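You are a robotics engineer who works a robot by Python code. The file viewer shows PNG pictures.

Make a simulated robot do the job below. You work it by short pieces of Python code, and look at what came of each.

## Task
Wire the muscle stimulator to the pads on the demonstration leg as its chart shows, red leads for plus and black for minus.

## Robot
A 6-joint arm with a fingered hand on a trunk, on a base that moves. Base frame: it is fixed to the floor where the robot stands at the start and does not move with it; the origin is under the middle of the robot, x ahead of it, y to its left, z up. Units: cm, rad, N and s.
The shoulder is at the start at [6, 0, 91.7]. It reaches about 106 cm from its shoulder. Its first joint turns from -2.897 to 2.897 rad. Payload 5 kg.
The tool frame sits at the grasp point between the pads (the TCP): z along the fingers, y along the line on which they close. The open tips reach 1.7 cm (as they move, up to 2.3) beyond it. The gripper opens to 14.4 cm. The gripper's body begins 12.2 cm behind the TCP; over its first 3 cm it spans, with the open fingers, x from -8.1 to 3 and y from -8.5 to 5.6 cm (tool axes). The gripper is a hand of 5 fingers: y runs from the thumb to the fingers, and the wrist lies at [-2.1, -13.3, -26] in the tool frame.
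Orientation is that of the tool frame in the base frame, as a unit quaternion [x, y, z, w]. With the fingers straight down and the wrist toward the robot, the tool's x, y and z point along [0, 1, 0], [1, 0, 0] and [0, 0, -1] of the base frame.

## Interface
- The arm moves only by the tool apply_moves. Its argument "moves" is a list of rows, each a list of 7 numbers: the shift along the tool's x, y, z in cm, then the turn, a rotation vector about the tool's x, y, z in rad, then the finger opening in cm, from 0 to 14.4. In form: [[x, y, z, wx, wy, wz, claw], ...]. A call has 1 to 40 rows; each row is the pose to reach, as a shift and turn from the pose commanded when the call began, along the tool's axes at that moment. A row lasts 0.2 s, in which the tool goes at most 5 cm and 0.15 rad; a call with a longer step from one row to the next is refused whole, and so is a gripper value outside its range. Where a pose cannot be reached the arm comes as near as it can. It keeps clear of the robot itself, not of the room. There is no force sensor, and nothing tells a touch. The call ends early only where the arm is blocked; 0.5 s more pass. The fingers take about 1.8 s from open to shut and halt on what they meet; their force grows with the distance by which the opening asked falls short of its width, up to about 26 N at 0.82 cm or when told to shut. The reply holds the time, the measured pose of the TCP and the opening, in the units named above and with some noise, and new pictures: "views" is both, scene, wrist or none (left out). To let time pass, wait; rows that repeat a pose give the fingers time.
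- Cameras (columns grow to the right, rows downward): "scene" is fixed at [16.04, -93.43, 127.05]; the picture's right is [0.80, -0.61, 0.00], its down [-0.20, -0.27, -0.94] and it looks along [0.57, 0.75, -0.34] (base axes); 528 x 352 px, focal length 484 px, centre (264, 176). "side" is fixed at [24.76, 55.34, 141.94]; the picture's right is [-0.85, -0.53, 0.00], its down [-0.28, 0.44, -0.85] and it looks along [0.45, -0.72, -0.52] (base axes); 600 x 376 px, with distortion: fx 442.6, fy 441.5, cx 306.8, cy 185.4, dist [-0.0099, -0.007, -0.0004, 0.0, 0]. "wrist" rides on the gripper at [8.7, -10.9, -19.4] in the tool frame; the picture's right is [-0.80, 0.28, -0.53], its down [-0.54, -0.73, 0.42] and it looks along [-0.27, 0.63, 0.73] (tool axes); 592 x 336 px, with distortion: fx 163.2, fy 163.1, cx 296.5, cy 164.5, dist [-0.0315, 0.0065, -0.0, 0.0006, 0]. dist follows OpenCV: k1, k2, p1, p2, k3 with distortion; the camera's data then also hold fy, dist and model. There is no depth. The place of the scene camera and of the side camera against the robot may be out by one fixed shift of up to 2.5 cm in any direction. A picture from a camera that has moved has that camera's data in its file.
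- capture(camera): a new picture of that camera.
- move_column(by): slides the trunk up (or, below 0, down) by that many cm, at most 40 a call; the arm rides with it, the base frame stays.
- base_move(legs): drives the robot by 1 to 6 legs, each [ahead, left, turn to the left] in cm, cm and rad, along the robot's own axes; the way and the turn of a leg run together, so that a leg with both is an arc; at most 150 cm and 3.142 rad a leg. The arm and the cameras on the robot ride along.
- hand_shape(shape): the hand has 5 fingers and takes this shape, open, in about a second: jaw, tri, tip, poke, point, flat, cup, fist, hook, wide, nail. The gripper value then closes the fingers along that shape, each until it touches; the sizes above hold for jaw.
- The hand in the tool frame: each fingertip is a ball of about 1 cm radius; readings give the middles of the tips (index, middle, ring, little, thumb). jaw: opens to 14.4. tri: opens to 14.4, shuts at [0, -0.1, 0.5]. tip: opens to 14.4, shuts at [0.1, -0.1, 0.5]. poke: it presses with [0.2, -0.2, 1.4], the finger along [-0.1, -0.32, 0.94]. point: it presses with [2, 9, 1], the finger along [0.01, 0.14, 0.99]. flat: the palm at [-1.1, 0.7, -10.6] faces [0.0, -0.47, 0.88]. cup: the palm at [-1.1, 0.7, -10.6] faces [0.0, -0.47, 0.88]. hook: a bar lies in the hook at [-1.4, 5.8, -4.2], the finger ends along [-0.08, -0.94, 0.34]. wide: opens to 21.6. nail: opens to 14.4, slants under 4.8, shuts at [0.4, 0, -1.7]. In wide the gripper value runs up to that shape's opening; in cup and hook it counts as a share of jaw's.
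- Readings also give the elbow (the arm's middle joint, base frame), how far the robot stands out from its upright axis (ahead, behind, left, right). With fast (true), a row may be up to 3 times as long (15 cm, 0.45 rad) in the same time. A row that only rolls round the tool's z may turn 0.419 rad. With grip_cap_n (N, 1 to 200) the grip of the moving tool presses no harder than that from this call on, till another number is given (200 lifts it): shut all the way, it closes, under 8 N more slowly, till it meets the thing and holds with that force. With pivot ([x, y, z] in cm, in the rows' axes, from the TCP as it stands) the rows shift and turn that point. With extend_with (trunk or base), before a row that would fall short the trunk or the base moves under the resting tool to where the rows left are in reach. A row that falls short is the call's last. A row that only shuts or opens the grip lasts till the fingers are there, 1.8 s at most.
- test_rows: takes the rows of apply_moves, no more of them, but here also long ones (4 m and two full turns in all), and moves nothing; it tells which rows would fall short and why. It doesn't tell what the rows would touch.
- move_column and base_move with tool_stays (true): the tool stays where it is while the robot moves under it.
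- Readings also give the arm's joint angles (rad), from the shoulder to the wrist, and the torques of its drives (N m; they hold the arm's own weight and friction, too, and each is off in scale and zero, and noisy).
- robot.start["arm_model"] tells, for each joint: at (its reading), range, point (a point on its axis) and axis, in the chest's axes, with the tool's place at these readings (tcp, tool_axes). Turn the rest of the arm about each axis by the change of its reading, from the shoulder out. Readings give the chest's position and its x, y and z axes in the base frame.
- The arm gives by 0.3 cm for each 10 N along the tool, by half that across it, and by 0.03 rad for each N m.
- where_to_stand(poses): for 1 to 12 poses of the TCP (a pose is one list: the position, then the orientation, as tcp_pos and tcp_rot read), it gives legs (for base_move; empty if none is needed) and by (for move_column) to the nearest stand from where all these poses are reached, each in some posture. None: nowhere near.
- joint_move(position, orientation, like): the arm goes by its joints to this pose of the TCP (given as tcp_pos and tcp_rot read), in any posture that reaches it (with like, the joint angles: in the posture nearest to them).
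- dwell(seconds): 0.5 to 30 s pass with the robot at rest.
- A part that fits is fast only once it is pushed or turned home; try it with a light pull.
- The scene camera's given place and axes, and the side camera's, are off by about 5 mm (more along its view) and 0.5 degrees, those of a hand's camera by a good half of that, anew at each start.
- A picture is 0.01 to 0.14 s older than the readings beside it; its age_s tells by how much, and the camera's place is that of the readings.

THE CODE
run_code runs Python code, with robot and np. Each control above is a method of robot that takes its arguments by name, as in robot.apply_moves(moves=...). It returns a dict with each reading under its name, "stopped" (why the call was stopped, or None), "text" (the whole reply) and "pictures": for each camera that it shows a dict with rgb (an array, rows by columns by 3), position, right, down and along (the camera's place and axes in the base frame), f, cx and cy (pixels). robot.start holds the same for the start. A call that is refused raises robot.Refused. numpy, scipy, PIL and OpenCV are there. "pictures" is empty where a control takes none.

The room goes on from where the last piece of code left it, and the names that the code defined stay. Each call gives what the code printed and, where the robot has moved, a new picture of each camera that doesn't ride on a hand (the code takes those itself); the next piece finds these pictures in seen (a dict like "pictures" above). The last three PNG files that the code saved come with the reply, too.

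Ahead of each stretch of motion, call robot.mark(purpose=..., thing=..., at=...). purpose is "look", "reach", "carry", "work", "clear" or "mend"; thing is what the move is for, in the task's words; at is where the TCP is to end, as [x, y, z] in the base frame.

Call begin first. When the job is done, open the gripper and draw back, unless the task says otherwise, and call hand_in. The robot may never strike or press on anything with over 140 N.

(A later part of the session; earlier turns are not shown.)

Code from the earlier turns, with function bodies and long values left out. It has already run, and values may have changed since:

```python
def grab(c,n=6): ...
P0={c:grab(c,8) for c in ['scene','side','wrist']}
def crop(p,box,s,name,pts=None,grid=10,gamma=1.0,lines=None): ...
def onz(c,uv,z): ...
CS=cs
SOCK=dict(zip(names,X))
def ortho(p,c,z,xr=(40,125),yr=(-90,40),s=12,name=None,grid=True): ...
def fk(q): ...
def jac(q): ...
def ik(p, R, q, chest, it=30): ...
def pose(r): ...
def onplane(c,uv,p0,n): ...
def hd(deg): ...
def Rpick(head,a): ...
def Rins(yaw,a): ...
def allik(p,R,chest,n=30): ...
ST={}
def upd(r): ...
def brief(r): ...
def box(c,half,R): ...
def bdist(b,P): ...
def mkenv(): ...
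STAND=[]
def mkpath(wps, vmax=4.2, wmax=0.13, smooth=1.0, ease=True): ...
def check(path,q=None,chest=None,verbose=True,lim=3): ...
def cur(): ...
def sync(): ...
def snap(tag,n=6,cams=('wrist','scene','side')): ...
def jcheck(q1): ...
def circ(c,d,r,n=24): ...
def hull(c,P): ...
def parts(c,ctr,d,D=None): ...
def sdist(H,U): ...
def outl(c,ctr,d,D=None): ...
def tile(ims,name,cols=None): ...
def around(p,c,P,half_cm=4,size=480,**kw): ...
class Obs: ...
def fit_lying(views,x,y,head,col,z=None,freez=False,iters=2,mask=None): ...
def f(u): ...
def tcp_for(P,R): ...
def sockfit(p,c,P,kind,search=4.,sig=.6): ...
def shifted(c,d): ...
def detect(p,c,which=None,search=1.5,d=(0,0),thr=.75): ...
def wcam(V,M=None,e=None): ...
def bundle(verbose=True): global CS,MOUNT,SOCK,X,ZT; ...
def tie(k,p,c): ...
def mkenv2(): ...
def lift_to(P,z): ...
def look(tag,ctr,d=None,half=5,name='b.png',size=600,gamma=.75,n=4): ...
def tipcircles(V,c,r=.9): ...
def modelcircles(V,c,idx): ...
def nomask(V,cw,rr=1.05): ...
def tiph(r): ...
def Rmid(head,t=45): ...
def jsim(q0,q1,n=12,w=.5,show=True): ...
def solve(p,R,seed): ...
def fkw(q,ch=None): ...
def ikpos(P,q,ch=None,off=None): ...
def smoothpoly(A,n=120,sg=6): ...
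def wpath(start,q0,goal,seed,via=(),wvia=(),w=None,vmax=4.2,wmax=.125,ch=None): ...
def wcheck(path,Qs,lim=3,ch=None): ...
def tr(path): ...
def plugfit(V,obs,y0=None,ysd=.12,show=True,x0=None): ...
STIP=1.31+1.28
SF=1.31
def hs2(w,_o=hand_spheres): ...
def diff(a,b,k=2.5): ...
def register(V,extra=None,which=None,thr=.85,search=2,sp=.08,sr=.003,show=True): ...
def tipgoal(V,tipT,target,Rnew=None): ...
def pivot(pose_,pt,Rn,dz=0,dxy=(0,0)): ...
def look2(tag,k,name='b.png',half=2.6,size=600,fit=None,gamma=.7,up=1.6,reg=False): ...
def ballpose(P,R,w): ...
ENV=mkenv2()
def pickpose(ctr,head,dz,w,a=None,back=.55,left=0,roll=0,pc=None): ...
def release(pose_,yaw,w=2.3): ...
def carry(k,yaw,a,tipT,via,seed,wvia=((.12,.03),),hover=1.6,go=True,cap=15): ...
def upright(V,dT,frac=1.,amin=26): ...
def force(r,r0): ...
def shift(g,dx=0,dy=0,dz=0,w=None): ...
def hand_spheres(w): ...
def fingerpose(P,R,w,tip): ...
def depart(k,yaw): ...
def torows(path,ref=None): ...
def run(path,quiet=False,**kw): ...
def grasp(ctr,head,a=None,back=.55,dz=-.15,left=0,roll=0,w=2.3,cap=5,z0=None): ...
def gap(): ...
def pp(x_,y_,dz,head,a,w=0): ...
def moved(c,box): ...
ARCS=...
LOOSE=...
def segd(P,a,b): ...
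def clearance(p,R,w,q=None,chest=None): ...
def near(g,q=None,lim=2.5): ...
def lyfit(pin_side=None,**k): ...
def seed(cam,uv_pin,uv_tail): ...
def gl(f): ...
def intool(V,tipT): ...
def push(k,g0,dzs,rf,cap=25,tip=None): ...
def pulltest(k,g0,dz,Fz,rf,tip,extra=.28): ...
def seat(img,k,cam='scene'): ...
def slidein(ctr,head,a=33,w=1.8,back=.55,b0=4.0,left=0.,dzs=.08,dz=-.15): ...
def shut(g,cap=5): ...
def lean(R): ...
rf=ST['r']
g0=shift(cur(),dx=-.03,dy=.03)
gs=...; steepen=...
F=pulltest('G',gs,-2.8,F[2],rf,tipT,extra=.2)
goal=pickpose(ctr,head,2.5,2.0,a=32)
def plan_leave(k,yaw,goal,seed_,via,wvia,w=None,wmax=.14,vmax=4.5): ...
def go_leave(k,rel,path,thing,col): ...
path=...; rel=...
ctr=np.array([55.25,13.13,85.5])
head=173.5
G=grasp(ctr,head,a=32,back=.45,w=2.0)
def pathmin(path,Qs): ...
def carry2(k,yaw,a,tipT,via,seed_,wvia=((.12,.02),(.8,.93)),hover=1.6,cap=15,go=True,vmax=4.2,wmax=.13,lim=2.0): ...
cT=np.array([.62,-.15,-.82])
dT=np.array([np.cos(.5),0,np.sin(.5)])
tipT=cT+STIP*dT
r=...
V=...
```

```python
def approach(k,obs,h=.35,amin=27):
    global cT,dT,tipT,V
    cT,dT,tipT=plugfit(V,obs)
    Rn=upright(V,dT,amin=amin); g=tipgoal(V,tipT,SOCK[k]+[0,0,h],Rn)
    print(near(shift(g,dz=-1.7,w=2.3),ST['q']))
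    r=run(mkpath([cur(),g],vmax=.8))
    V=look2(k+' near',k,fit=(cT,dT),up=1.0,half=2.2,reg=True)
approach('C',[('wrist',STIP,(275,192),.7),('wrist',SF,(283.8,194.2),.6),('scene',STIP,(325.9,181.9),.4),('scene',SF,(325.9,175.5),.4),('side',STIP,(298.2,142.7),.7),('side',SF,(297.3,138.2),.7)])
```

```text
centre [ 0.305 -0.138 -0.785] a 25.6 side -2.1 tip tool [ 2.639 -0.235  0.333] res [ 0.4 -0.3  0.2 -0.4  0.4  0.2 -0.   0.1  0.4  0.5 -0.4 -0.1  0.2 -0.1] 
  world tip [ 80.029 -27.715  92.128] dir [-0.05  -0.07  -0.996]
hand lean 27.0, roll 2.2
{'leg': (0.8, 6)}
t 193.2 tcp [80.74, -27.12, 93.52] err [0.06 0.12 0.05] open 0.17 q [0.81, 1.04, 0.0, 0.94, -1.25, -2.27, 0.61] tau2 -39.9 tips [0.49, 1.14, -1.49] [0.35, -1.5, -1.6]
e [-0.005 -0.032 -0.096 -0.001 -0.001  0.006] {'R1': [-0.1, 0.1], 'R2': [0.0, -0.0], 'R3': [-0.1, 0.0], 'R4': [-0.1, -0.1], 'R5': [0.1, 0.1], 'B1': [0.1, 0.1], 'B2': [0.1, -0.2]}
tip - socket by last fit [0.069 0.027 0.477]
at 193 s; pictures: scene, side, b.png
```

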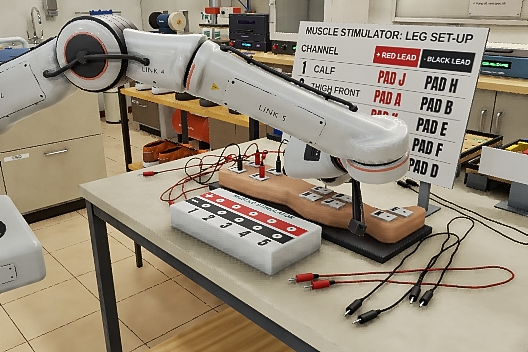

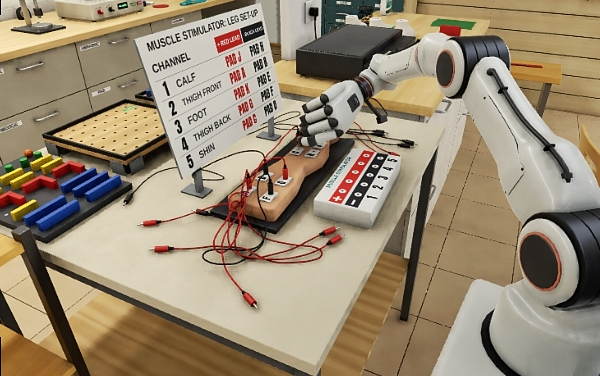

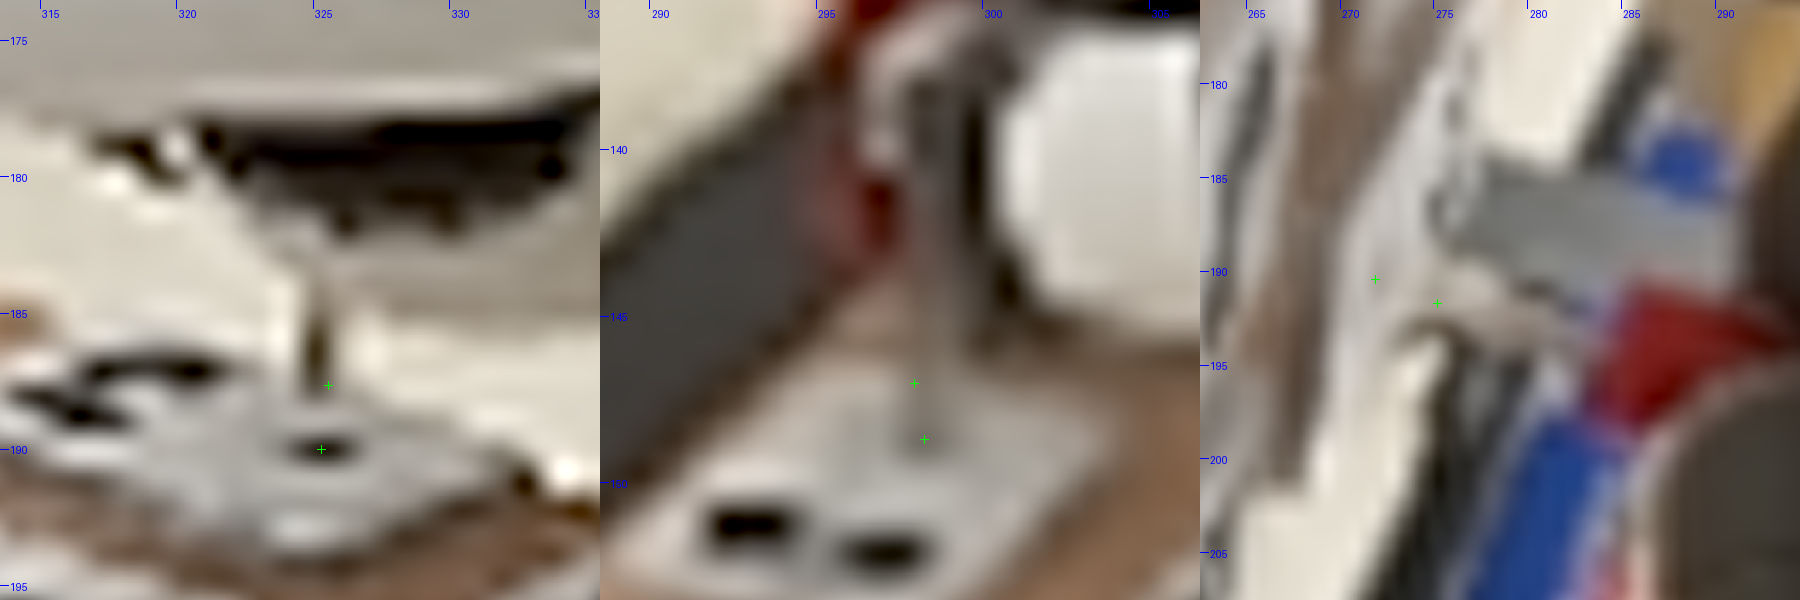

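```python
def insert(k,col,dx=0,dy=0,st=2.5,end=-2.8):
    global rf,g0,gs,F,V
    rf=ST['r']; g0=shift(cur(),dx=dx,dy=dy); gs=steepen(g0,st,cT)
    robot.mark(purpose='work',thing=col+' plug into '+k,at=shift(g0,dz=-1.7)[0].tolist())
    F=push(k,g0,(-.3,-.6,-.95),rf,tip=tipT); ST['dz']=-.95
    if F[2]<7:
        F=push(k,gs,(-1.4,-1.9,(end-1.9)/2,end),rf,tip=tipT); ST['dz']=end
    V=look2(k+' in',k,up=1.0,half=2.2)
insert('C','red',dy=-.02)
```

```text
dz -0.95 F [0.7 0.8 2.2] tip-sock [ 0.05  0.04 -0.37] tiph-sock [2.42 2.49] gap 2.64
dz -2.80 F [-1.5  0.  16.9] tip-sock [-0.1  -0.09 -1.68] tiph-sock [1.13 1.64] gap 2.50
at 196 s; pictures: scene, side, b.png
```

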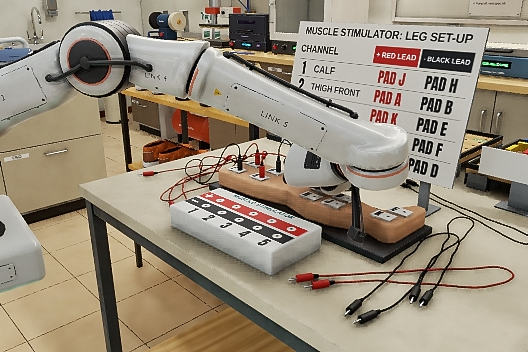

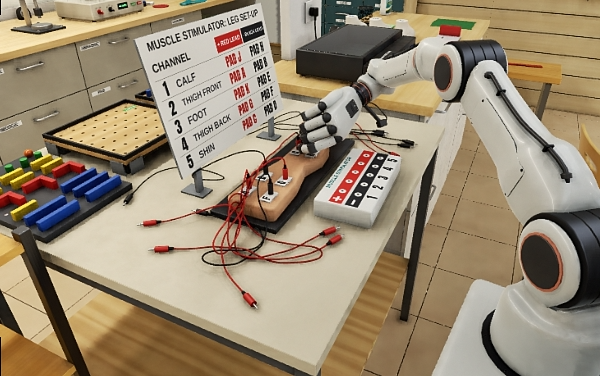

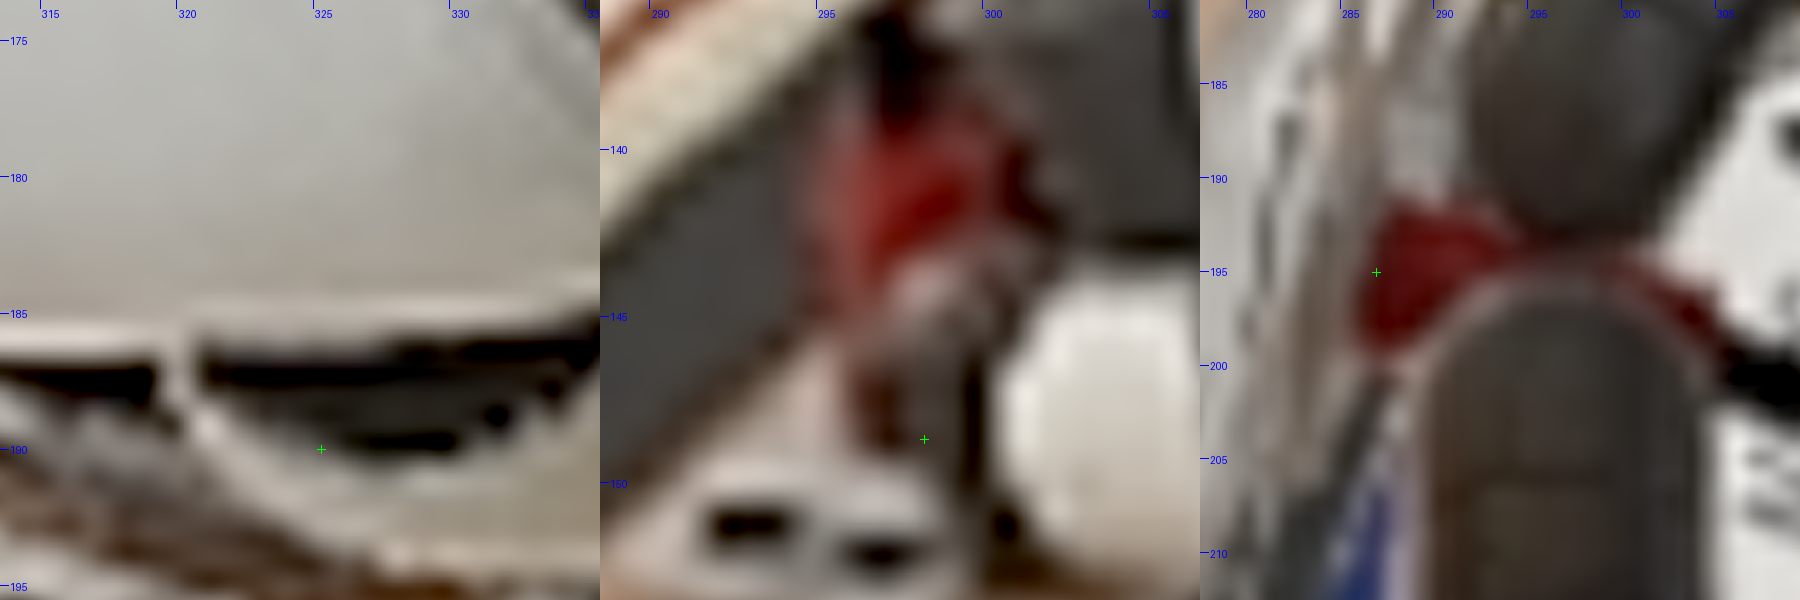

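```python
def finish(k,more=.15,extra=.2):
    global F,V
    dz=ST['dz']-more
    if more: F=push(k,gs,(dz,),rf,tip=tipT)
    ST['dz']=dz
    F2=pulltest(k,gs,dz,F[2],rf,tipT,extra=extra)
    V=look2(k+' pull',k,up=1.0,half=2.2)
finish('C')
Sd=grab('side',8); Sc=grab('scene',8)
crop(Sd,(120,130,350,320),5.5,'a.png',gamma=.85)
ortho(Sc,CS['scene'],85.4,(45,115),(-75,-25),18,name='c.png')
```

```text
dz -2.95 F [-1.7  2.4 20.2] tip-sock [-0.09 -0.1  -1.7 ] tiph-sock [1.11 1.62] gap 2.50
pull F [-0.5 -1.8 -2.5] tip-sock [-0.03 -0.2  -1.53] gap 2.57
at 197 s; pictures: scene, side, b.png, a.png, c.png
```

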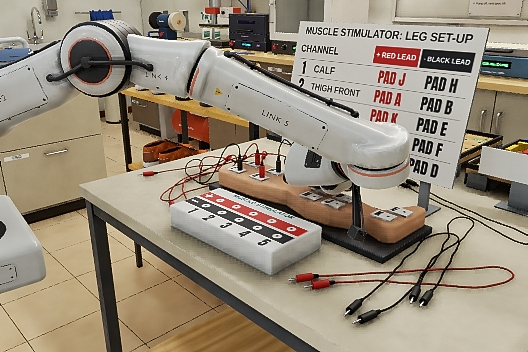

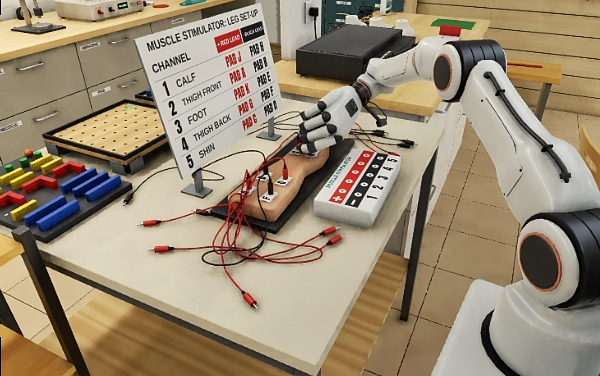

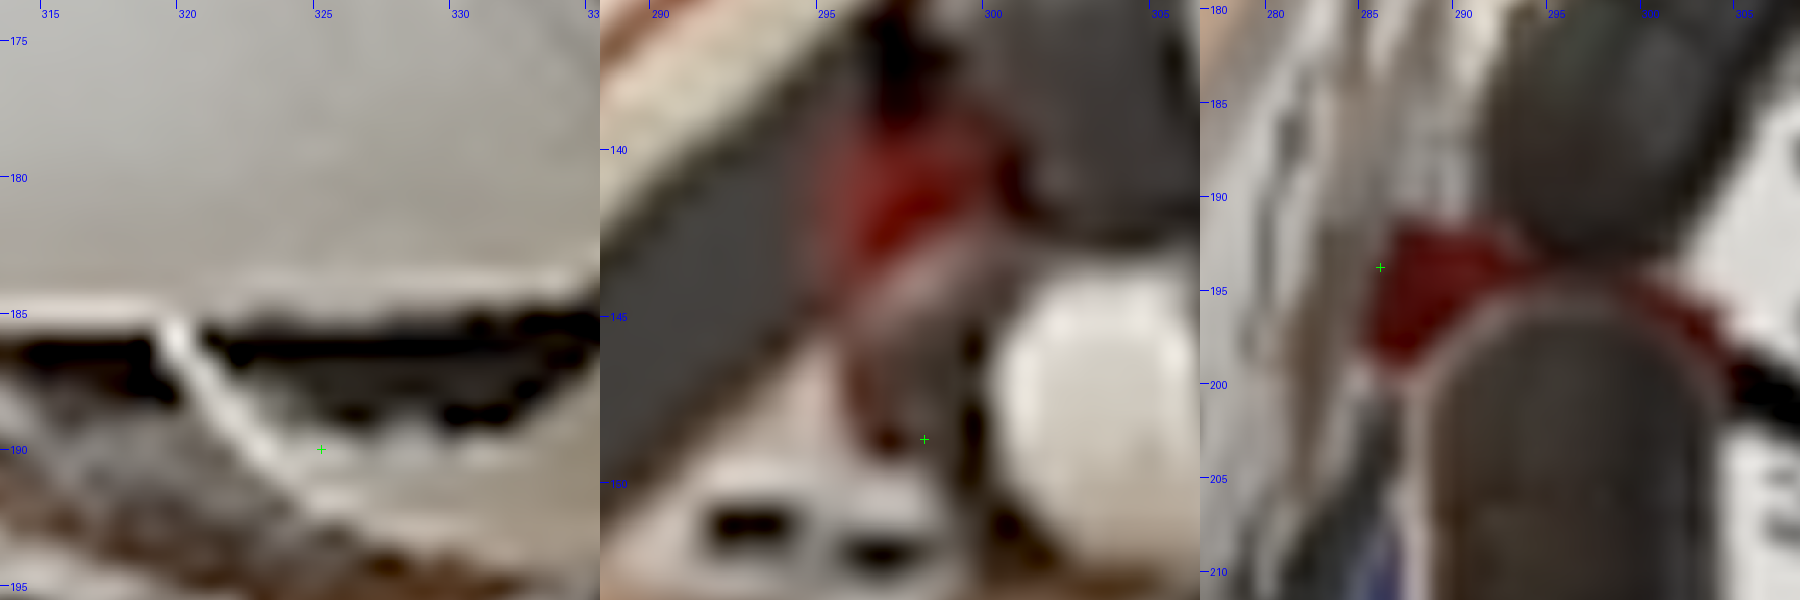

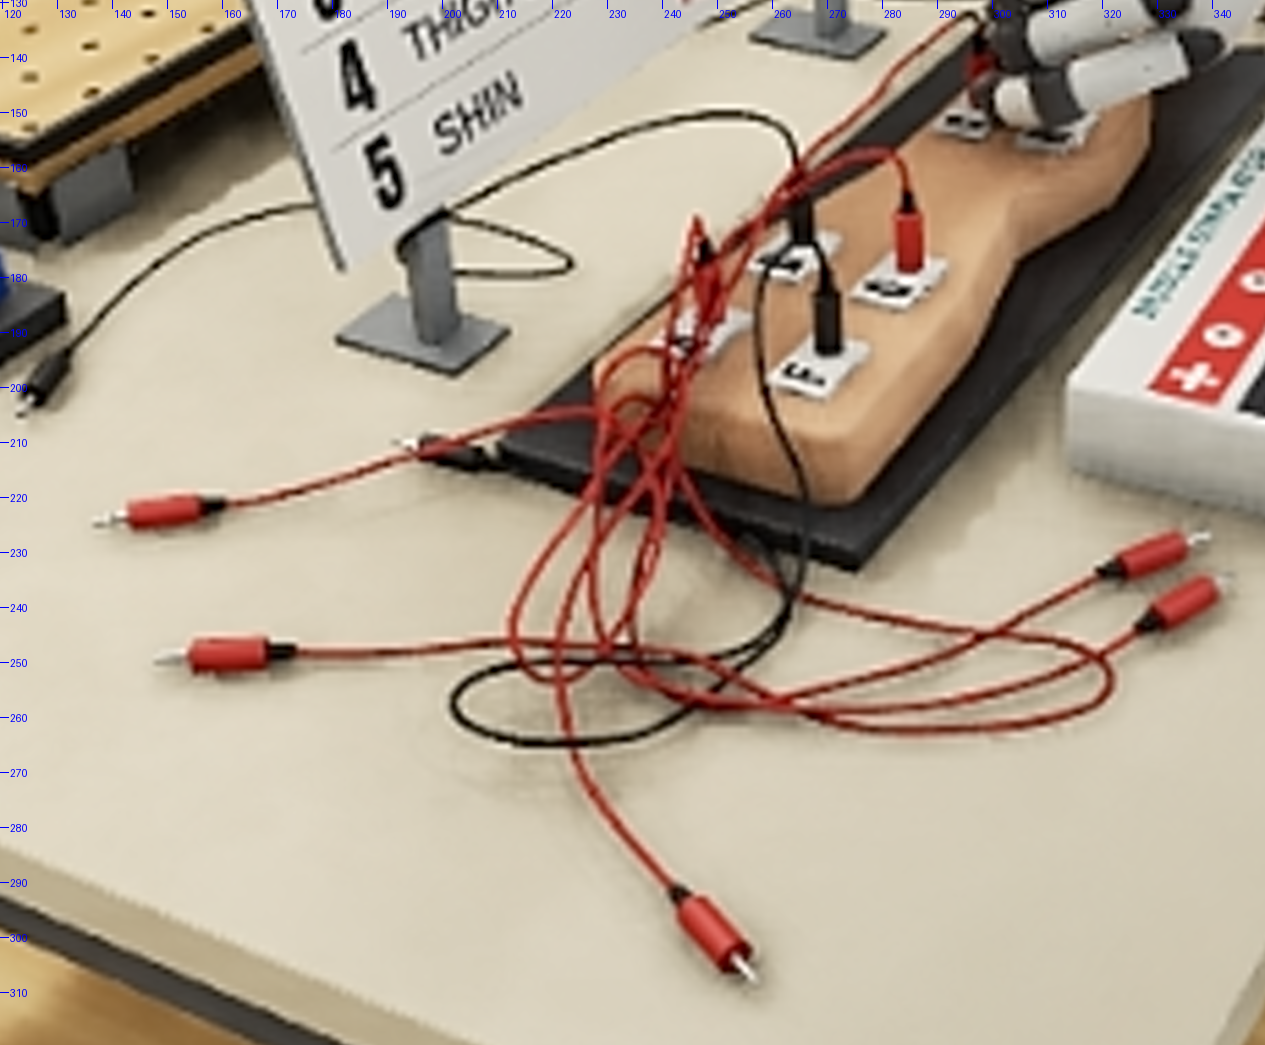

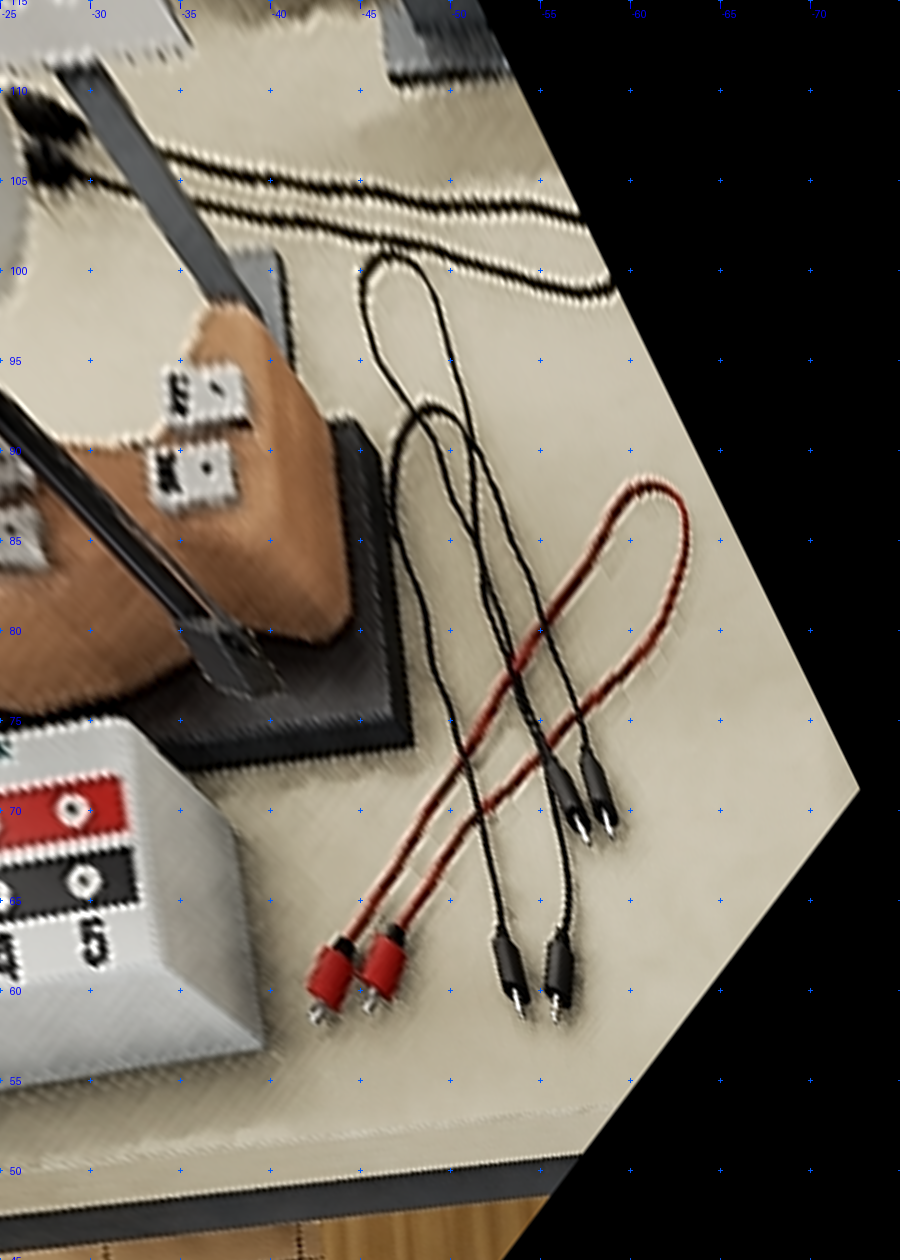

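```python
STAND.append('C'); ARCS['C']=[(79.95,-27.7,94),(79.8,-26.5,95.5),(78.5,-20,95),(77.5,-12,95),(76.5,-3,94),(74,3,91)]
for nm,c,h,col in [('KD1',(60.6,-53.4),195,'k'),('KD2',(60.5,-56),180,'k'),('KE1',(70,-56.8),203,'k'),('KE2',(70.4,-58.4),195,'k'),('RE1',(60.4,-43.6),152,'r'),('RE2',(61,-46.4),157,'r')]:
    o=fit_lying([(Sc,CS['scene']),(Sd,CS['side'])],c[0],c[1],h,col,iters=3); print(nm,o[0].round(2),round(o[1],1),round(o[2],2)); LOOSE[nm]=([c[0],c[1],85.5],h)
print(ST['chest'])
def best(p,R,ch,seeds):
    out=[]
    for s in seeds:
        q,e=ik(p,R,np.array(s,float),ch,60)
        if e<.05: out.append(q.round(2).tolist())
    return out
sm=[.6,.8,0,1.3,-1.4,-2.1,.4]; sp=[.1,.6,0,1.7,-1.95,-1.6,1.9]
for by in (-18,-26,-34):
    ch=(np.array([14.5,by,ST['chest'][0][2]]),0.)
    print('--- base y',by)
    for k,yaw in [('H',30),('D',30),('J',30),('E',30),('K',30),('R1',40),('R5',40),('B1',40),('B5',40)]:
        Ri=Rins(yaw,29); print(k,best(SOCK[k]-Ri@tipT,Ri,ch,[sm]))
    for nm in ('KD2','KE2','RE2','RB1','RD2'):
        g=pickpose(LOOSE[nm][0],LOOSE[nm][1],-.15,2,a=33); print(nm,best(g[0],g[1],ch,[sp]))
```

```text
KD1 [ 60.87 -53.57  85.51] 194.1 0.3
KD2 [ 60.72 -56.23  85.51] 175.6 0.31
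KE1 [ 70.61 -56.6   85.51] 206.0 0.4
KE2 [ 70.82 -58.34  85.51] 195.6 0.33
RE1 [ 60.55 -43.62  85.51] 155.4 0.34
RE2 [ 61.12 -46.47  85.51] 157.1 0.32
(array([ 12.15,   1.78, 104.68]), np.float64(-9.999999966666667e-05))
--- base y -18
H [[0.63, 0.56, 0.0, 1.76, -1.49, -1.82, 0.1]]
D [[0.65, 0.71, 0.0, 1.51, -1.46, -1.9, 0.22]]
J [[0.7, 0.65, 0.0, 1.61, -1.48, -1.92, 0.18]]
E [[0.74, 0.98, 0.0, 1.02, -1.35, -2.16, 0.51]]
K [[0.77, 0.88, 0.0, 1.21, -1.4, -2.13, 0.41]]
R1 [[0.59, 0.28, 0.0, 2.24, -1.59, -1.79, -0.13]]
R5 [[0.84, 0.58, 0.0, 1.76, -1.59, -2.13, 0.09]]
B1 [[0.66, 0.23, 0.0, 2.32, -1.63, -1.81, -0.17]]
B5 [[0.9, 0.54, 0.0, 1.83, -1.63, -2.14, 0.05]]
KD2 []
KE2 []
RE2 [[0.75, 0.95, 0.0, 1.14, -1.92, -2.22, 2.13]]
RB1 [[-0.34, 0.61, 0.0, 1.74, -1.81, -1.35, 2.09]]
RD2 [[-0.36, 0.7, 0.0, 1.59, -2.32, -2.07, 1.65]]
--- base y -26
H [[0.51, 0.47, 0.0, 1.92, -1.46, -1.67, 0.01]]
D [[0.54, 0.6, 0.0, 1.69, -1.46, -1.75, 0.12]]
J [[0.58, 0.54, 0.0, 1.79, -1.48, -1.77, 0.08]]
E [[0.65, 0.82, 0.0, 1.31, -1.43, -1.96, 0.33]]
K [[0.68, 0.73, 0.0, 1.47, -1.46, -1.95, 0.25]]
R1 [[0.41, 0.2, 0.0, 2.36, -1.5, -1.64, -0.18]]
R5 [[0.73, 0.46, 0.0, 1.96, -1.61, -1.96, -0.02]]
B1 [[0.47, 0.14, 0.0, 2.44, -1.53, -1.66, -0.21]]
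B5 [[0.79, 0.41, 0.0, 2.04, -1.65, -1.98, -0.05]]
KD2 [[0.66, 1.02, 0.0, 1.01, -1.94, -2.48, 2.07]]
KE2 []
RE2 [[0.66, 0.8, 0.0, 1.41, -1.99, -2.0, 2.02]]
RB1 [[-0.47, 0.68, 0.0, 1.62, -1.79, -1.29, 2.18]]
RD2 [[-0.48, 0.78, 0.0, 1.45, -2.19, -2.14, 1.79]]
--- base y -34
H [[0.36, 0.4, 0.0, 2.03, -1.41, -1.53, -0.05]]
D [[0.41, 0.52, 0.0, 1.83, -1.43, -1.6, 0.05]]
J [[0.45, 0.46, 0.0, 1.93, -1.44, -1.62, 0.0]]
E [[0.55, 0.7, 0.0, 1.52, -1.45, -1.8, 0.21]]
K [[0.57, 0.62, 0.0, 1.66, -1.47, -1.79, 0.14]]
R1 [[0.2, 0.15, 0.0, 2.43, -1.39, -1.49, -0.22]]
R5 [[0.6, 0.36, 0.0, 2.12, -1.58, -1.82, -0.09]]
B1 [[0.24, 0.08, 0.0, 2.52, -1.4, -1.51, -0.24]]
B5 [[0.66, 0.31, 0.0, 2.21, -1.61, -1.83, -0.12]]
KD2 [[0.56, 0.88, 0.0, 1.27, -2.06, -2.23, 1.94]]
KE2 []
RE2 [[0.55, 0.69, 0.0, 1.61, -2.0, -1.83, 1.96]]
RB1 [[-0.58, 0.78, 0.0, 1.44, -1.79, -1.25, 2.29]]
RD2 [[-0.58, 0.89, 0.0, 1.26, -2.04, -2.24, 1.96]]
at 197 s; pictures: none, as the robot has not moved
```

```python
for bx,by,bz in [(17,-36,104.7),(17,-40,104.7),(17,-36,112),(17,-40,112),(18,-44,104.7)]:
    ch=(np.array([bx+.4,by,bz]),0.); print('--',bx,by,bz)
    for nm,h in (('KD2',178),('KE2',196),('KE1',205),('RE2',157),('RD2',243)):
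        g=pickpose(LOOSE[nm][0],h,-.15,2,a=33); print('  ',nm,best(g[0],g[1],ch,[sp]))
    for k,yaw in [('H',35),('J',35),('K',35)]:
        Ri=Rins(yaw,29); print('  ',k,best(SOCK[k]-Ri@tipT,Ri,ch,[sm]))
tile([crop(Sd,(400,0,600,376),2.5,None,grid=20),crop(Sc,(0,130,200,352),4.2,None,grid=20)],'a.png')
```

```text
-- 17 -36 104.7
   KD2 [[0.57, 0.78, 0.0, 1.45, -2.12, -2.1, 1.86]]
   KE2 [[0.44, 1.11, 0.0, 0.85, -1.84, -2.66, 2.17]]
   KE1 [[0.37, 1.05, 0.0, 0.95, -1.98, -2.59, 2.01]]
   RE2 [[0.55, 0.61, 0.0, 1.75, -2.03, -1.76, 1.9]]
   RD2 [[-0.62, 0.85, 0.0, 1.33, -2.04, -2.16, 1.96]]
   H [[0.34, 0.37, 0.0, 2.07, -1.43, -1.58, -0.06]]
   J [[0.44, 0.43, 0.0, 1.98, -1.47, -1.68, -0.01]]
   K [[0.57, 0.59, 0.0, 1.72, -1.49, -1.85, 0.12]]
-- 17 -40 104.7
   KD2 [[0.52, 0.73, 0.0, 1.54, -2.13, -2.03, 1.85]]
   KE2 [[0.39, 1.04, 0.0, 0.97, -1.92, -2.52, 2.09]]
   KE1 [[0.32, 1.0, 0.0, 1.04, -2.02, -2.49, 1.97]]
   RE2 [[0.49, 0.57, 0.0, 1.82, -2.02, -1.7, 1.89]]
   RD2 [[-0.67, 0.92, 0.0, 1.2, -1.97, -2.22, 2.06]]
   H [[0.26, 0.35, 0.0, 2.11, -1.4, -1.51, -0.08]]
   J [[0.36, 0.4, 0.0, 2.03, -1.44, -1.6, -0.04]]
   K [[0.5, 0.54, 0.0, 1.79, -1.48, -1.77, 0.08]]
-- 17 -36 112
   KD2 [[0.57, 0.91, 0.0, 1.43, -2.21, -1.95, 1.75]]
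   KE2 [[0.44, 1.22, 0.0, 0.83, -2.0, -2.47, 2.0]]
   KE1 [[0.37, 1.17, 0.0, 0.92, -2.12, -2.4, 1.86]]
   RE2 [[0.55, 0.75, 0.0, 1.73, -2.08, -1.62, 1.77]]
   RD2 [[-0.62, 0.97, 0.0, 1.31, -2.13, -2.01, 1.84]]
   H [[0.34, 0.53, 0.0, 2.07, -1.42, -1.52, -0.24]]
   J [[0.44, 0.58, 0.0, 1.97, -1.47, -1.6, -0.18]]
   K [[0.57, 0.72, 0.0, 1.71, -1.52, -1.76, -0.03]]
-- 17 -40 112
   KD2 [[0.52, 0.86, 0.0, 1.52, -2.21, -1.87, 1.73]]
   KE2 [[0.39, 1.15, 0.0, 0.95, -2.06, -2.34, 1.94]]
   KE1 [[0.32, 1.12, 0.0, 1.02, -2.15, -2.31, 1.83]]
   RE2 [[0.49, 0.71, 0.0, 1.8, -2.06, -1.56, 1.76]]
   RD2 [[-0.67, 1.03, 0.0, 1.18, -2.06, -2.08, 1.94]]
   H [[0.26, 0.51, 0.0, 2.11, -1.36, -1.46, -0.27]]
   J [[0.36, 0.55, 0.0, 2.03, -1.43, -1.54, -0.22]]
   K [[0.5, 0.68, 0.0, 1.79, -1.5, -1.69, -0.08]]
-- 18 -44 104.7
   KD2 [[0.47, 0.66, 0.0, 1.65, -2.14, -1.94, 1.82]]
   KE2 [[0.34, 0.96, 0.0, 1.12, -2.0, -2.37, 2.01]]
   KE1 [[0.27, 0.93, 0.0, 1.17, -2.07, -2.36, 1.92]]
   RE2 [[0.43, 0.51, 0.0, 1.91, -2.01, -1.62, 1.87]]
   RD2 [[-0.73, 0.97, 0.0, 1.1, -1.9, -2.26, 2.15]]
   H [[0.17, 0.31, 0.0, 2.17, -1.35, -1.44, -0.12]]
   J [[0.28, 0.35, 0.0, 2.1, -1.41, -1.53, -0.08]]
   K [[0.44, 0.48, 0.0, 1.89, -1.47, -1.7, 0.03]]
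at 197 s; pictures: a.png
```

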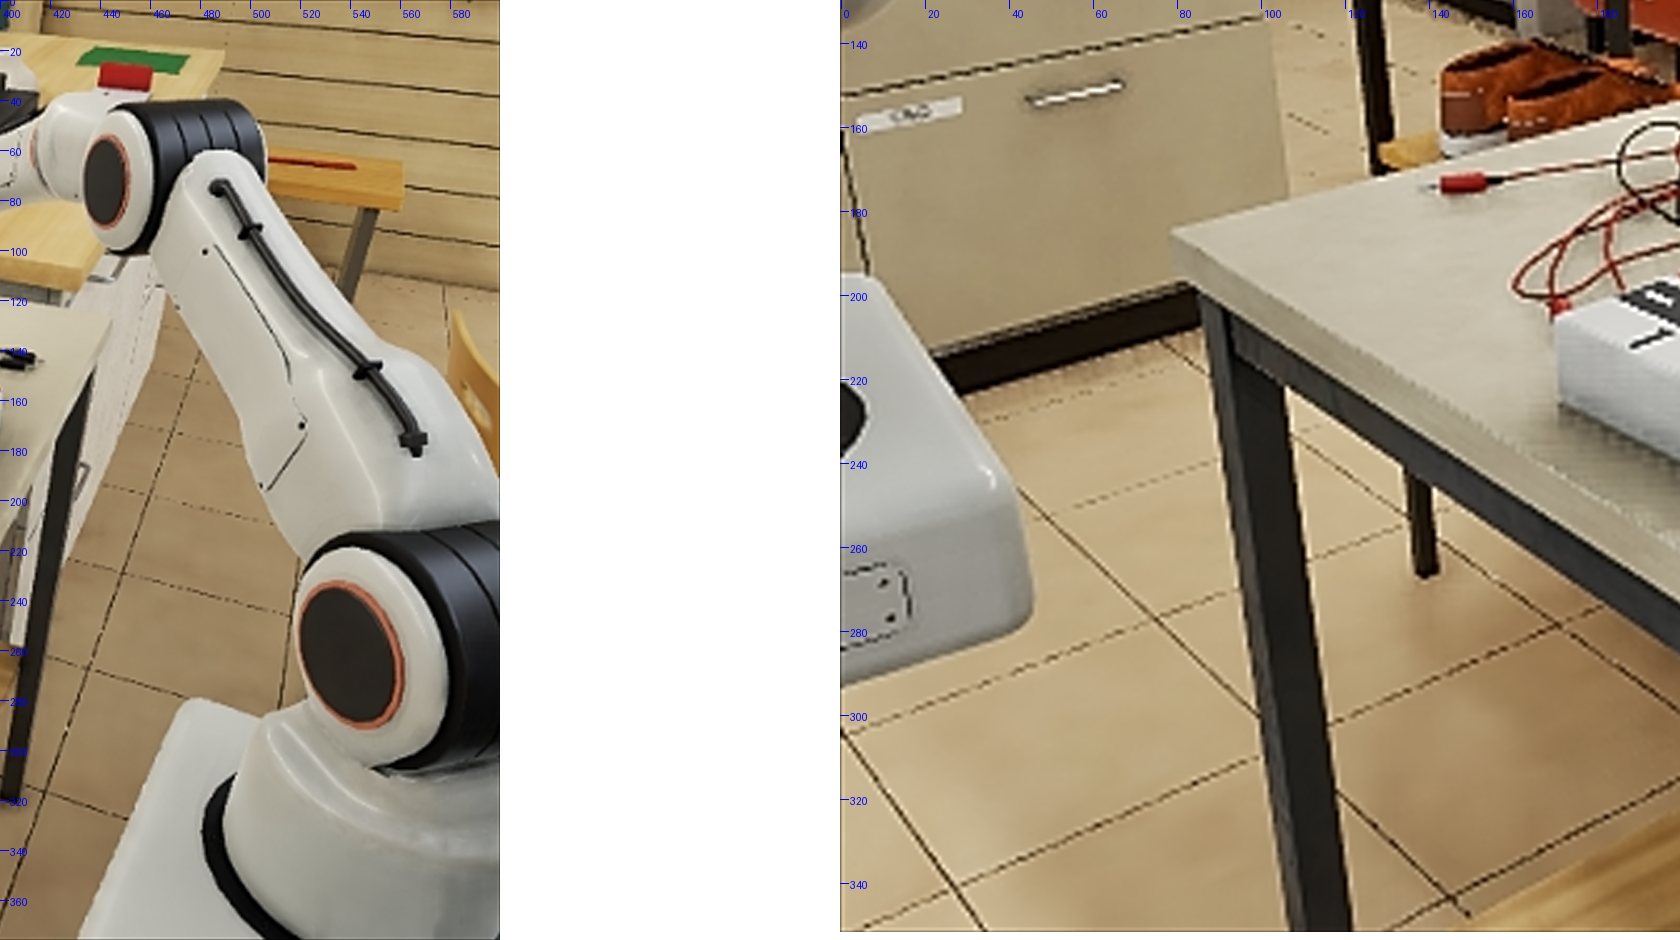

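```python
crop(P0['side'],(420,60,600,376),3.2,'a.png',grid=20)
for uv in [(583,125),(582,140),(590,165),(598,182)]:
    print(uv,[onz(CS['side'],np.array(uv,float),z).round(0).tolist() for z in (90,80,60,45)])
print(ENV.get('counter'))
```

```text
(583, 125) [[19.0, -85.0, 90.0], [18.0, -112.0, 80.0], [16.0, -167.0, 60.0], [15.0, -209.0, 45.0]]
(582, 140) [[19.0, -73.0, 90.0], [18.0, -99.0, 80.0], [16.0, -149.0, 60.0], [14.0, -187.0, 45.0]]
(590, 165) [[16.0, -59.0, 90.0], [14.0, -81.0, 80.0], [11.0, -126.0, 60.0], [9.0, -160.0, 45.0]]
(598, 182) [[14.0, -51.0, 90.0], [12.0, -71.0, 80.0], [8.0, -113.0, 60.0], [5.0, -144.0, 45.0]]
(array([ 110.   , -105.4  ,   70.159]), array([48., 30., 22.]), array([[ 0.995, -0.105,  0.   ],
       [ 0.105,  0.995,  0.   ],
       [ 0.   ,  0.   ,  1.   ]]))
at 197 s; pictures: a.png
```

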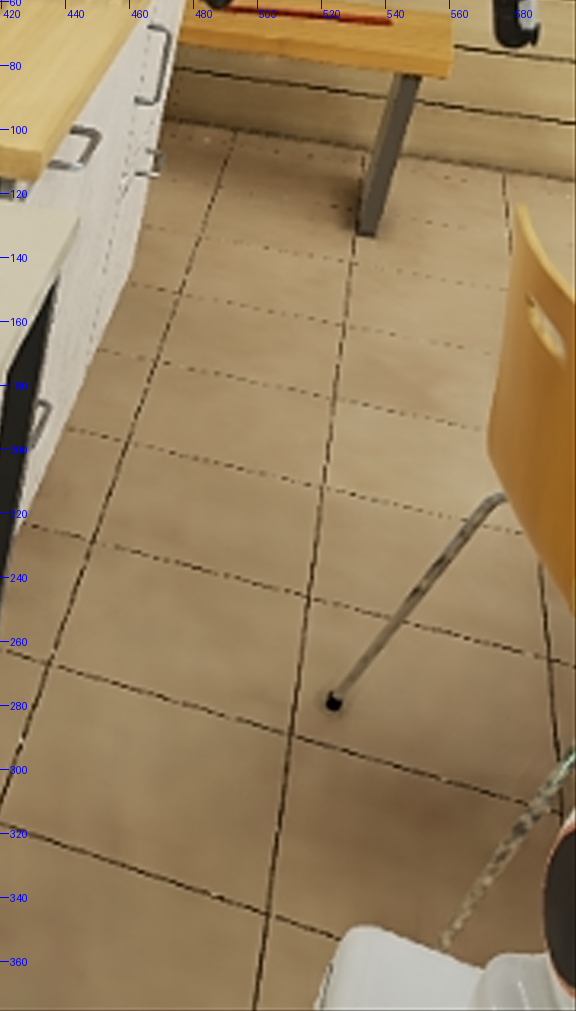

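```python
goal=pickpose([57.5,-17,0],178,15,1.8,a=33,back=0)
rel,path=plan_leave('C',28,goal,[0.5,.7,0,1.5,-2.1,-2.0,1.85],via=[(.2,(75.5,-28.5,99.5)),(.6,(66,-23,103))],wvia=((.15,.03),))
# swept check for the drive
q,e=ik(goal[0],goal[1],np.array([0.5,.7,0,1.5,-2.1,-2.0,1.85]),ST['chest'],60)
ch0=ST['chest']; m={}
for s in np.linspace(0,1,11):
    d=np.array([6.3*s,-40*s,0])
    for k,v in clearance(goal[0]+d,goal[1],1.8,q,(ch0[0]+d,ch0[1])).items(): m[k]=min(m.get(k,99),v[0])
print({k:round(v,1) for k,v in m.items() if v<10})
if tr(rel+path) and min(m.values())>3:
    r=go_leave('pad C',rel,path,'black plug on the right','red')
    robot.mark(purpose='reach',thing='black plug on the right',at=(goal[0]+[6.3,-40,0]).tolist())
    r=robot.base_move(legs=[[6.3,-40,0]]); upd(r); sync(); print(r['text'])
```

```text
rows 15 margin [2.03 1.09 0.97 1.13 0.27 0.68] q6 [-2.28 -2.59] qend [ 0.54  0.62  0.    1.32 -1.74 -2.59  2.32]
  near: {'plugC': (2.32, 6, 0), 'arcC': (2.63, 6, 0)}
{'plugG': np.float64(9.7), 'arcG': np.float64(8.7)}
every row is in reach
gap 4.48
t 202.4 tcp [56.99, -16.77, 99.76] err [0.08 0.15 0.07] open 1.88 q [0.54, 0.62, 0.0, 1.32, -1.73, -2.6, 2.33] tau2 -32.1 tips [0.41, 2.02, -1.63] [0.31, -2.0, -1.71]
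t: 205.1
tcp_pos: [63.23, -56.76, 99.65]
tcp_rot: [0.016, 0.958, 0.006, -0.285]
opening: 1.88
shape: nail
fingertips: [[0.41, 2.02, -1.63], [-1.19, -0.46, -6.68], [-3.52, -0.96, -7.77], [-5.15, -1.18, -8.73], [0.31, -2.0, -1.71]]
joint angles: [0.543, 0.618, 0.0, 1.316, -1.726, -2.601, 2.332]
joint torques: [-1.11, -31.84, 0.52, -10.91, 1.31, -0.22, -0.17]
elbow: [44.47, -50.0, 131.22]
trunk travel left (down, up): [-45.6, 13.4]
robot x, y, heading: [18.09, -38.04, 0.004]
stands out: [66.6, 31.9, 31.9, 39.4]
chest position: [18.28, -37.95, 104.74]
chest axes: [[1.0, 0.0003, -0.0012], [-0.0003, 1.0, 0.0005], [0.0012, -0.0005, 1.0]]
at 205 s; pictures: scene, side
```

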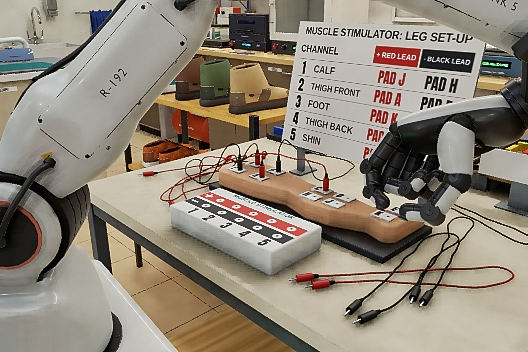

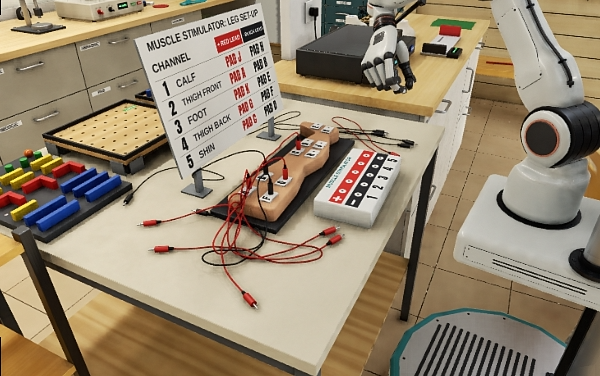

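```python
V=snap('right high',8); register(V,thr=.85,search=3); cw=wcam(V)
print(ST['chest'])
ortho(V['wrist'],cw,85.3,(52,112),(-72,-36),22,name='a.png')
crop(V['scene'],(330,190,528,335),7,'b.png',gamma=.85)
```

```text
e [-0.067 -0.002  0.009  0.     0.001  0.001] {'R1': [0.0, 0.1], 'R2': [-0.0, -0.1], 'R3': [-0.0, -0.1], 'R4': [-0.0, 0.1], 'B1': [0.1, -0.0], 'B2': [0.0, -0.0], 'B3': [0.0, -0.1], 'B4': [-0.0, 0.0], 'B5': [-0.1, -0.1]}
(array([ 18.28, -37.95, 104.74]), np.float64(0.00029999999100000044))
at 205 s; pictures: a.png, b.png
```

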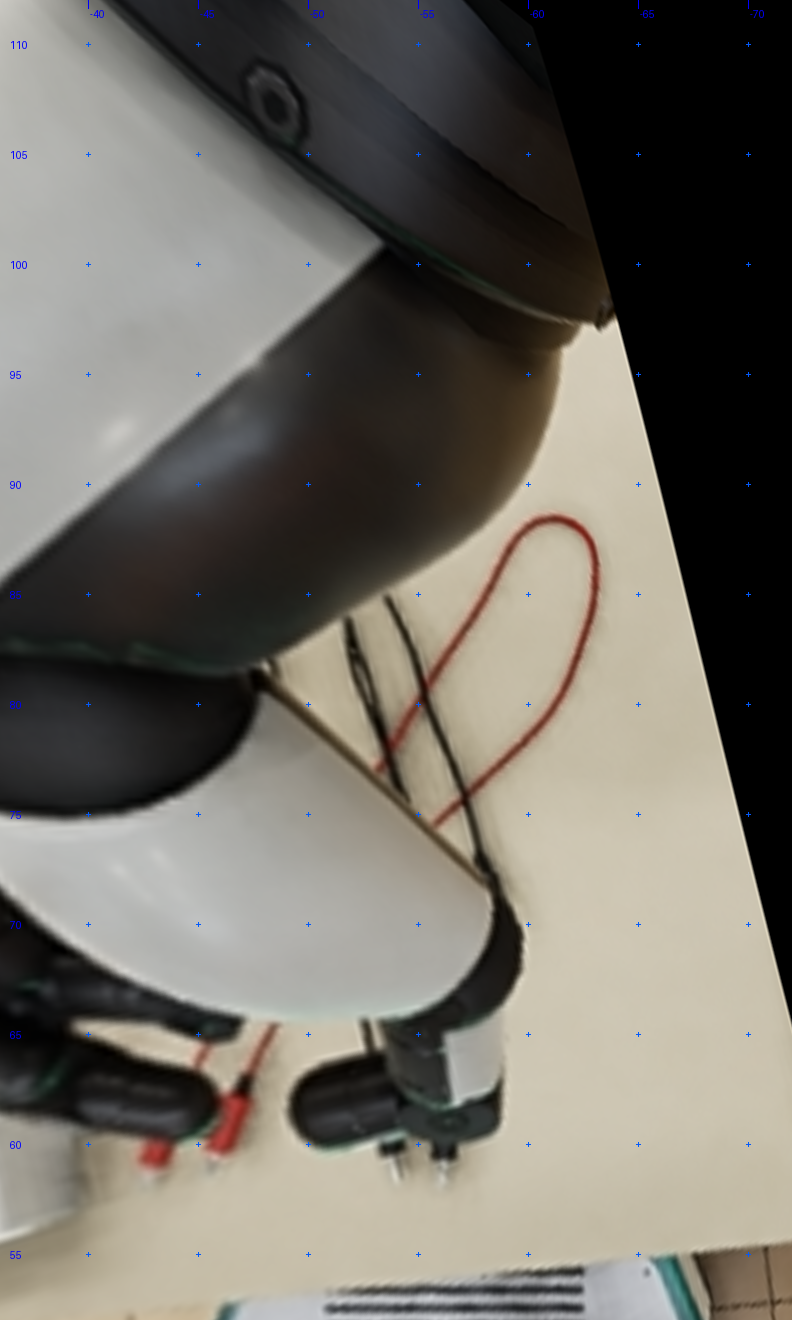

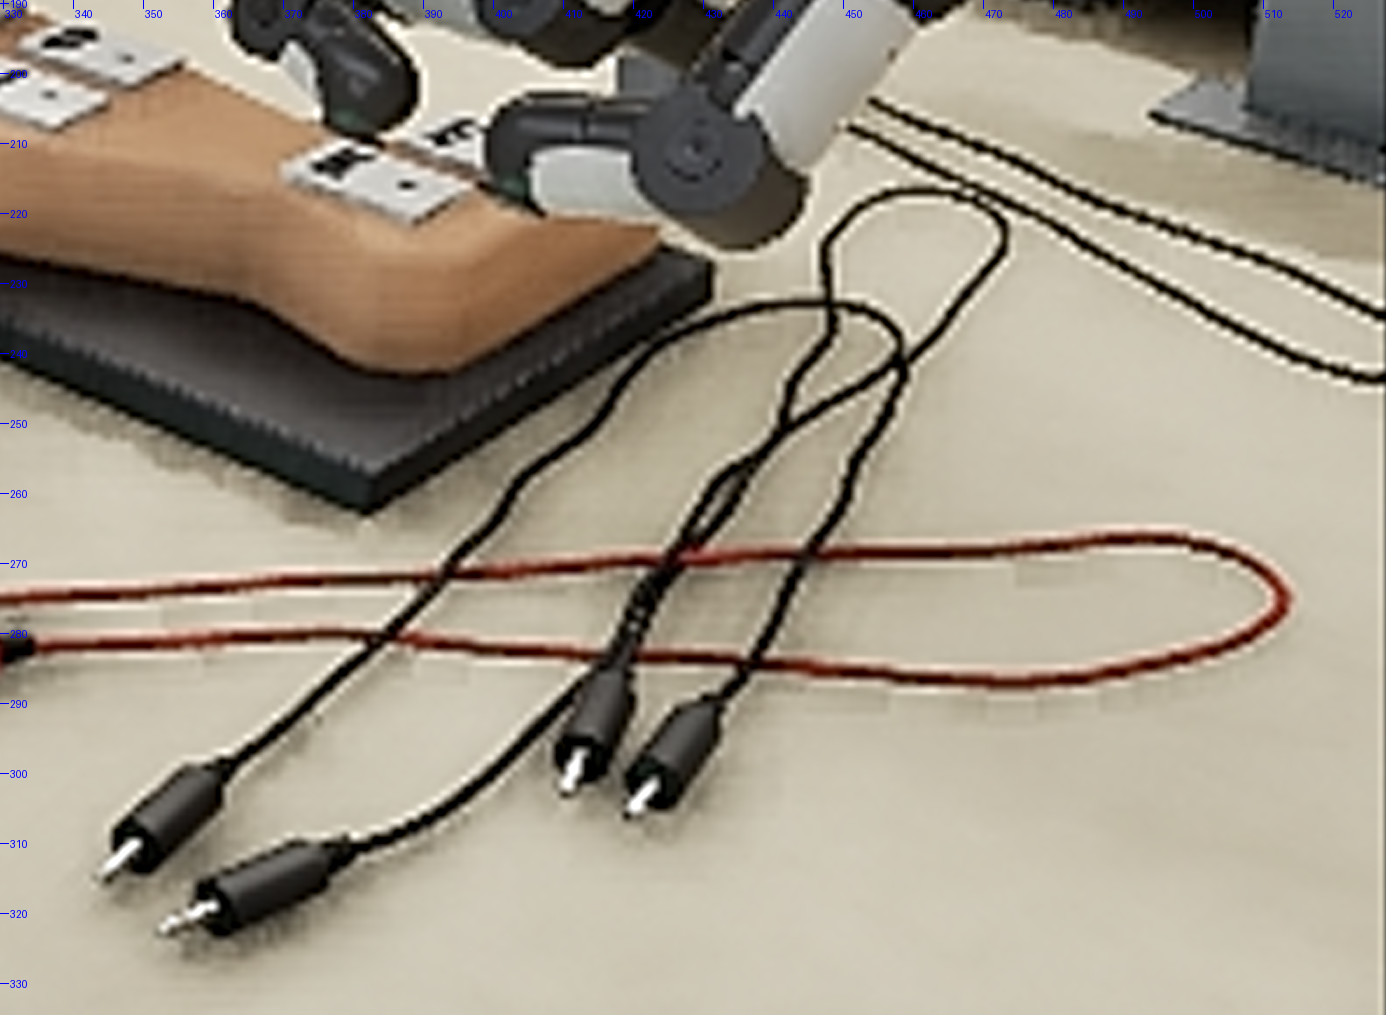

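```python
for nm,c,h in [('KD1',(60.87,-53.57),194),('KD2',(60.72,-56.23),176),('KE1',(70.6,-56.7),205),('KE2',(70.8,-58.35),196),('RE1',(60.55,-43.62),155),('RE2',(61.12,-46.47),157)]: LOOSE[nm]=([c[0],c[1],85.5],h)
ctr=np.array(LOOSE['KD1'][0]); head=193
goal=pickpose(ctr,head,2.5,1.8,a=33,back=4.1)
path=mkpath([cur(),goal],vmax=3.5); check(path,lim=3)
for b in (4,2,.55): print(b,near(pickpose(ctr,head,-.1,1.8,a=33,back=b),None,2))
if tr(path):
    robot.mark(purpose='reach',thing='black plug',at=pickpose(ctr,head,-.15,1.8,a=33)[0].tolist())
    r=run(path)
    V=look('KD1 hover',ctr,hd(head),half=6); cw=wcam(V)
    for nm in ('KD1','KD2'):
        c,h=LOOSE[nm]; print(nm,fit_lying([(V['wrist'],cw)],c[0],c[1],h,'k',iters=3,mask=nomask(V,cw)))
```

```text
rows 6 ikerr 0.00 limit margin [2.33 1.3  1.16 0.76 0.28 0.69] min|q6| 2.22 maxstep 0.12 qend [ 0.39  0.76  0.    1.41 -2.1  -2.22  1.89]
  near: {'table': (2.64, 0, 5), 'plate': (2.05, 14, 5), 'leg': (0.73, 21, 5)}
4 {'plate': (-0.2, 14), 'leg': (-0.1, 21), 'KD1': (1.7, 0), 'KE1': (1.1, 8), 'KE2': (1.5, 8), 'RE2': (1.8, 1)}
2 {'plate': (1.6, 14), 'leg': (1.5, 21), 'KD1': (0.5, 0), 'KD2': (0.4, 6), 'RE2': (1.2, 1)}
0.55 {'KD1': (0.4, 6), 'KD2': (-0.4, 6), 'RE2': (1.2, 19)}
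every row is in reach
t 207.2 tcp [64.05, -52.87, 87.22] err [-0.22 -0.15  0.03] open 1.88 q [0.4, 0.76, 0.0, 1.41, -2.1, -2.22, 1.88] tau2 -32.4 tips [0.41, 2.02, -1.63] [0.31, -2.0, -1.71]
KD1 (array([ 60.879, -53.752,  85.509]), np.float64(190.78967455691915), np.float64(0.24566877680227295))
KD2 (array([ 60.721, -56.371,  85.509]), np.float64(174.64486168296335), np.float64(0.1667594621395566))
at 207 s; pictures: scene, side, b.png
```

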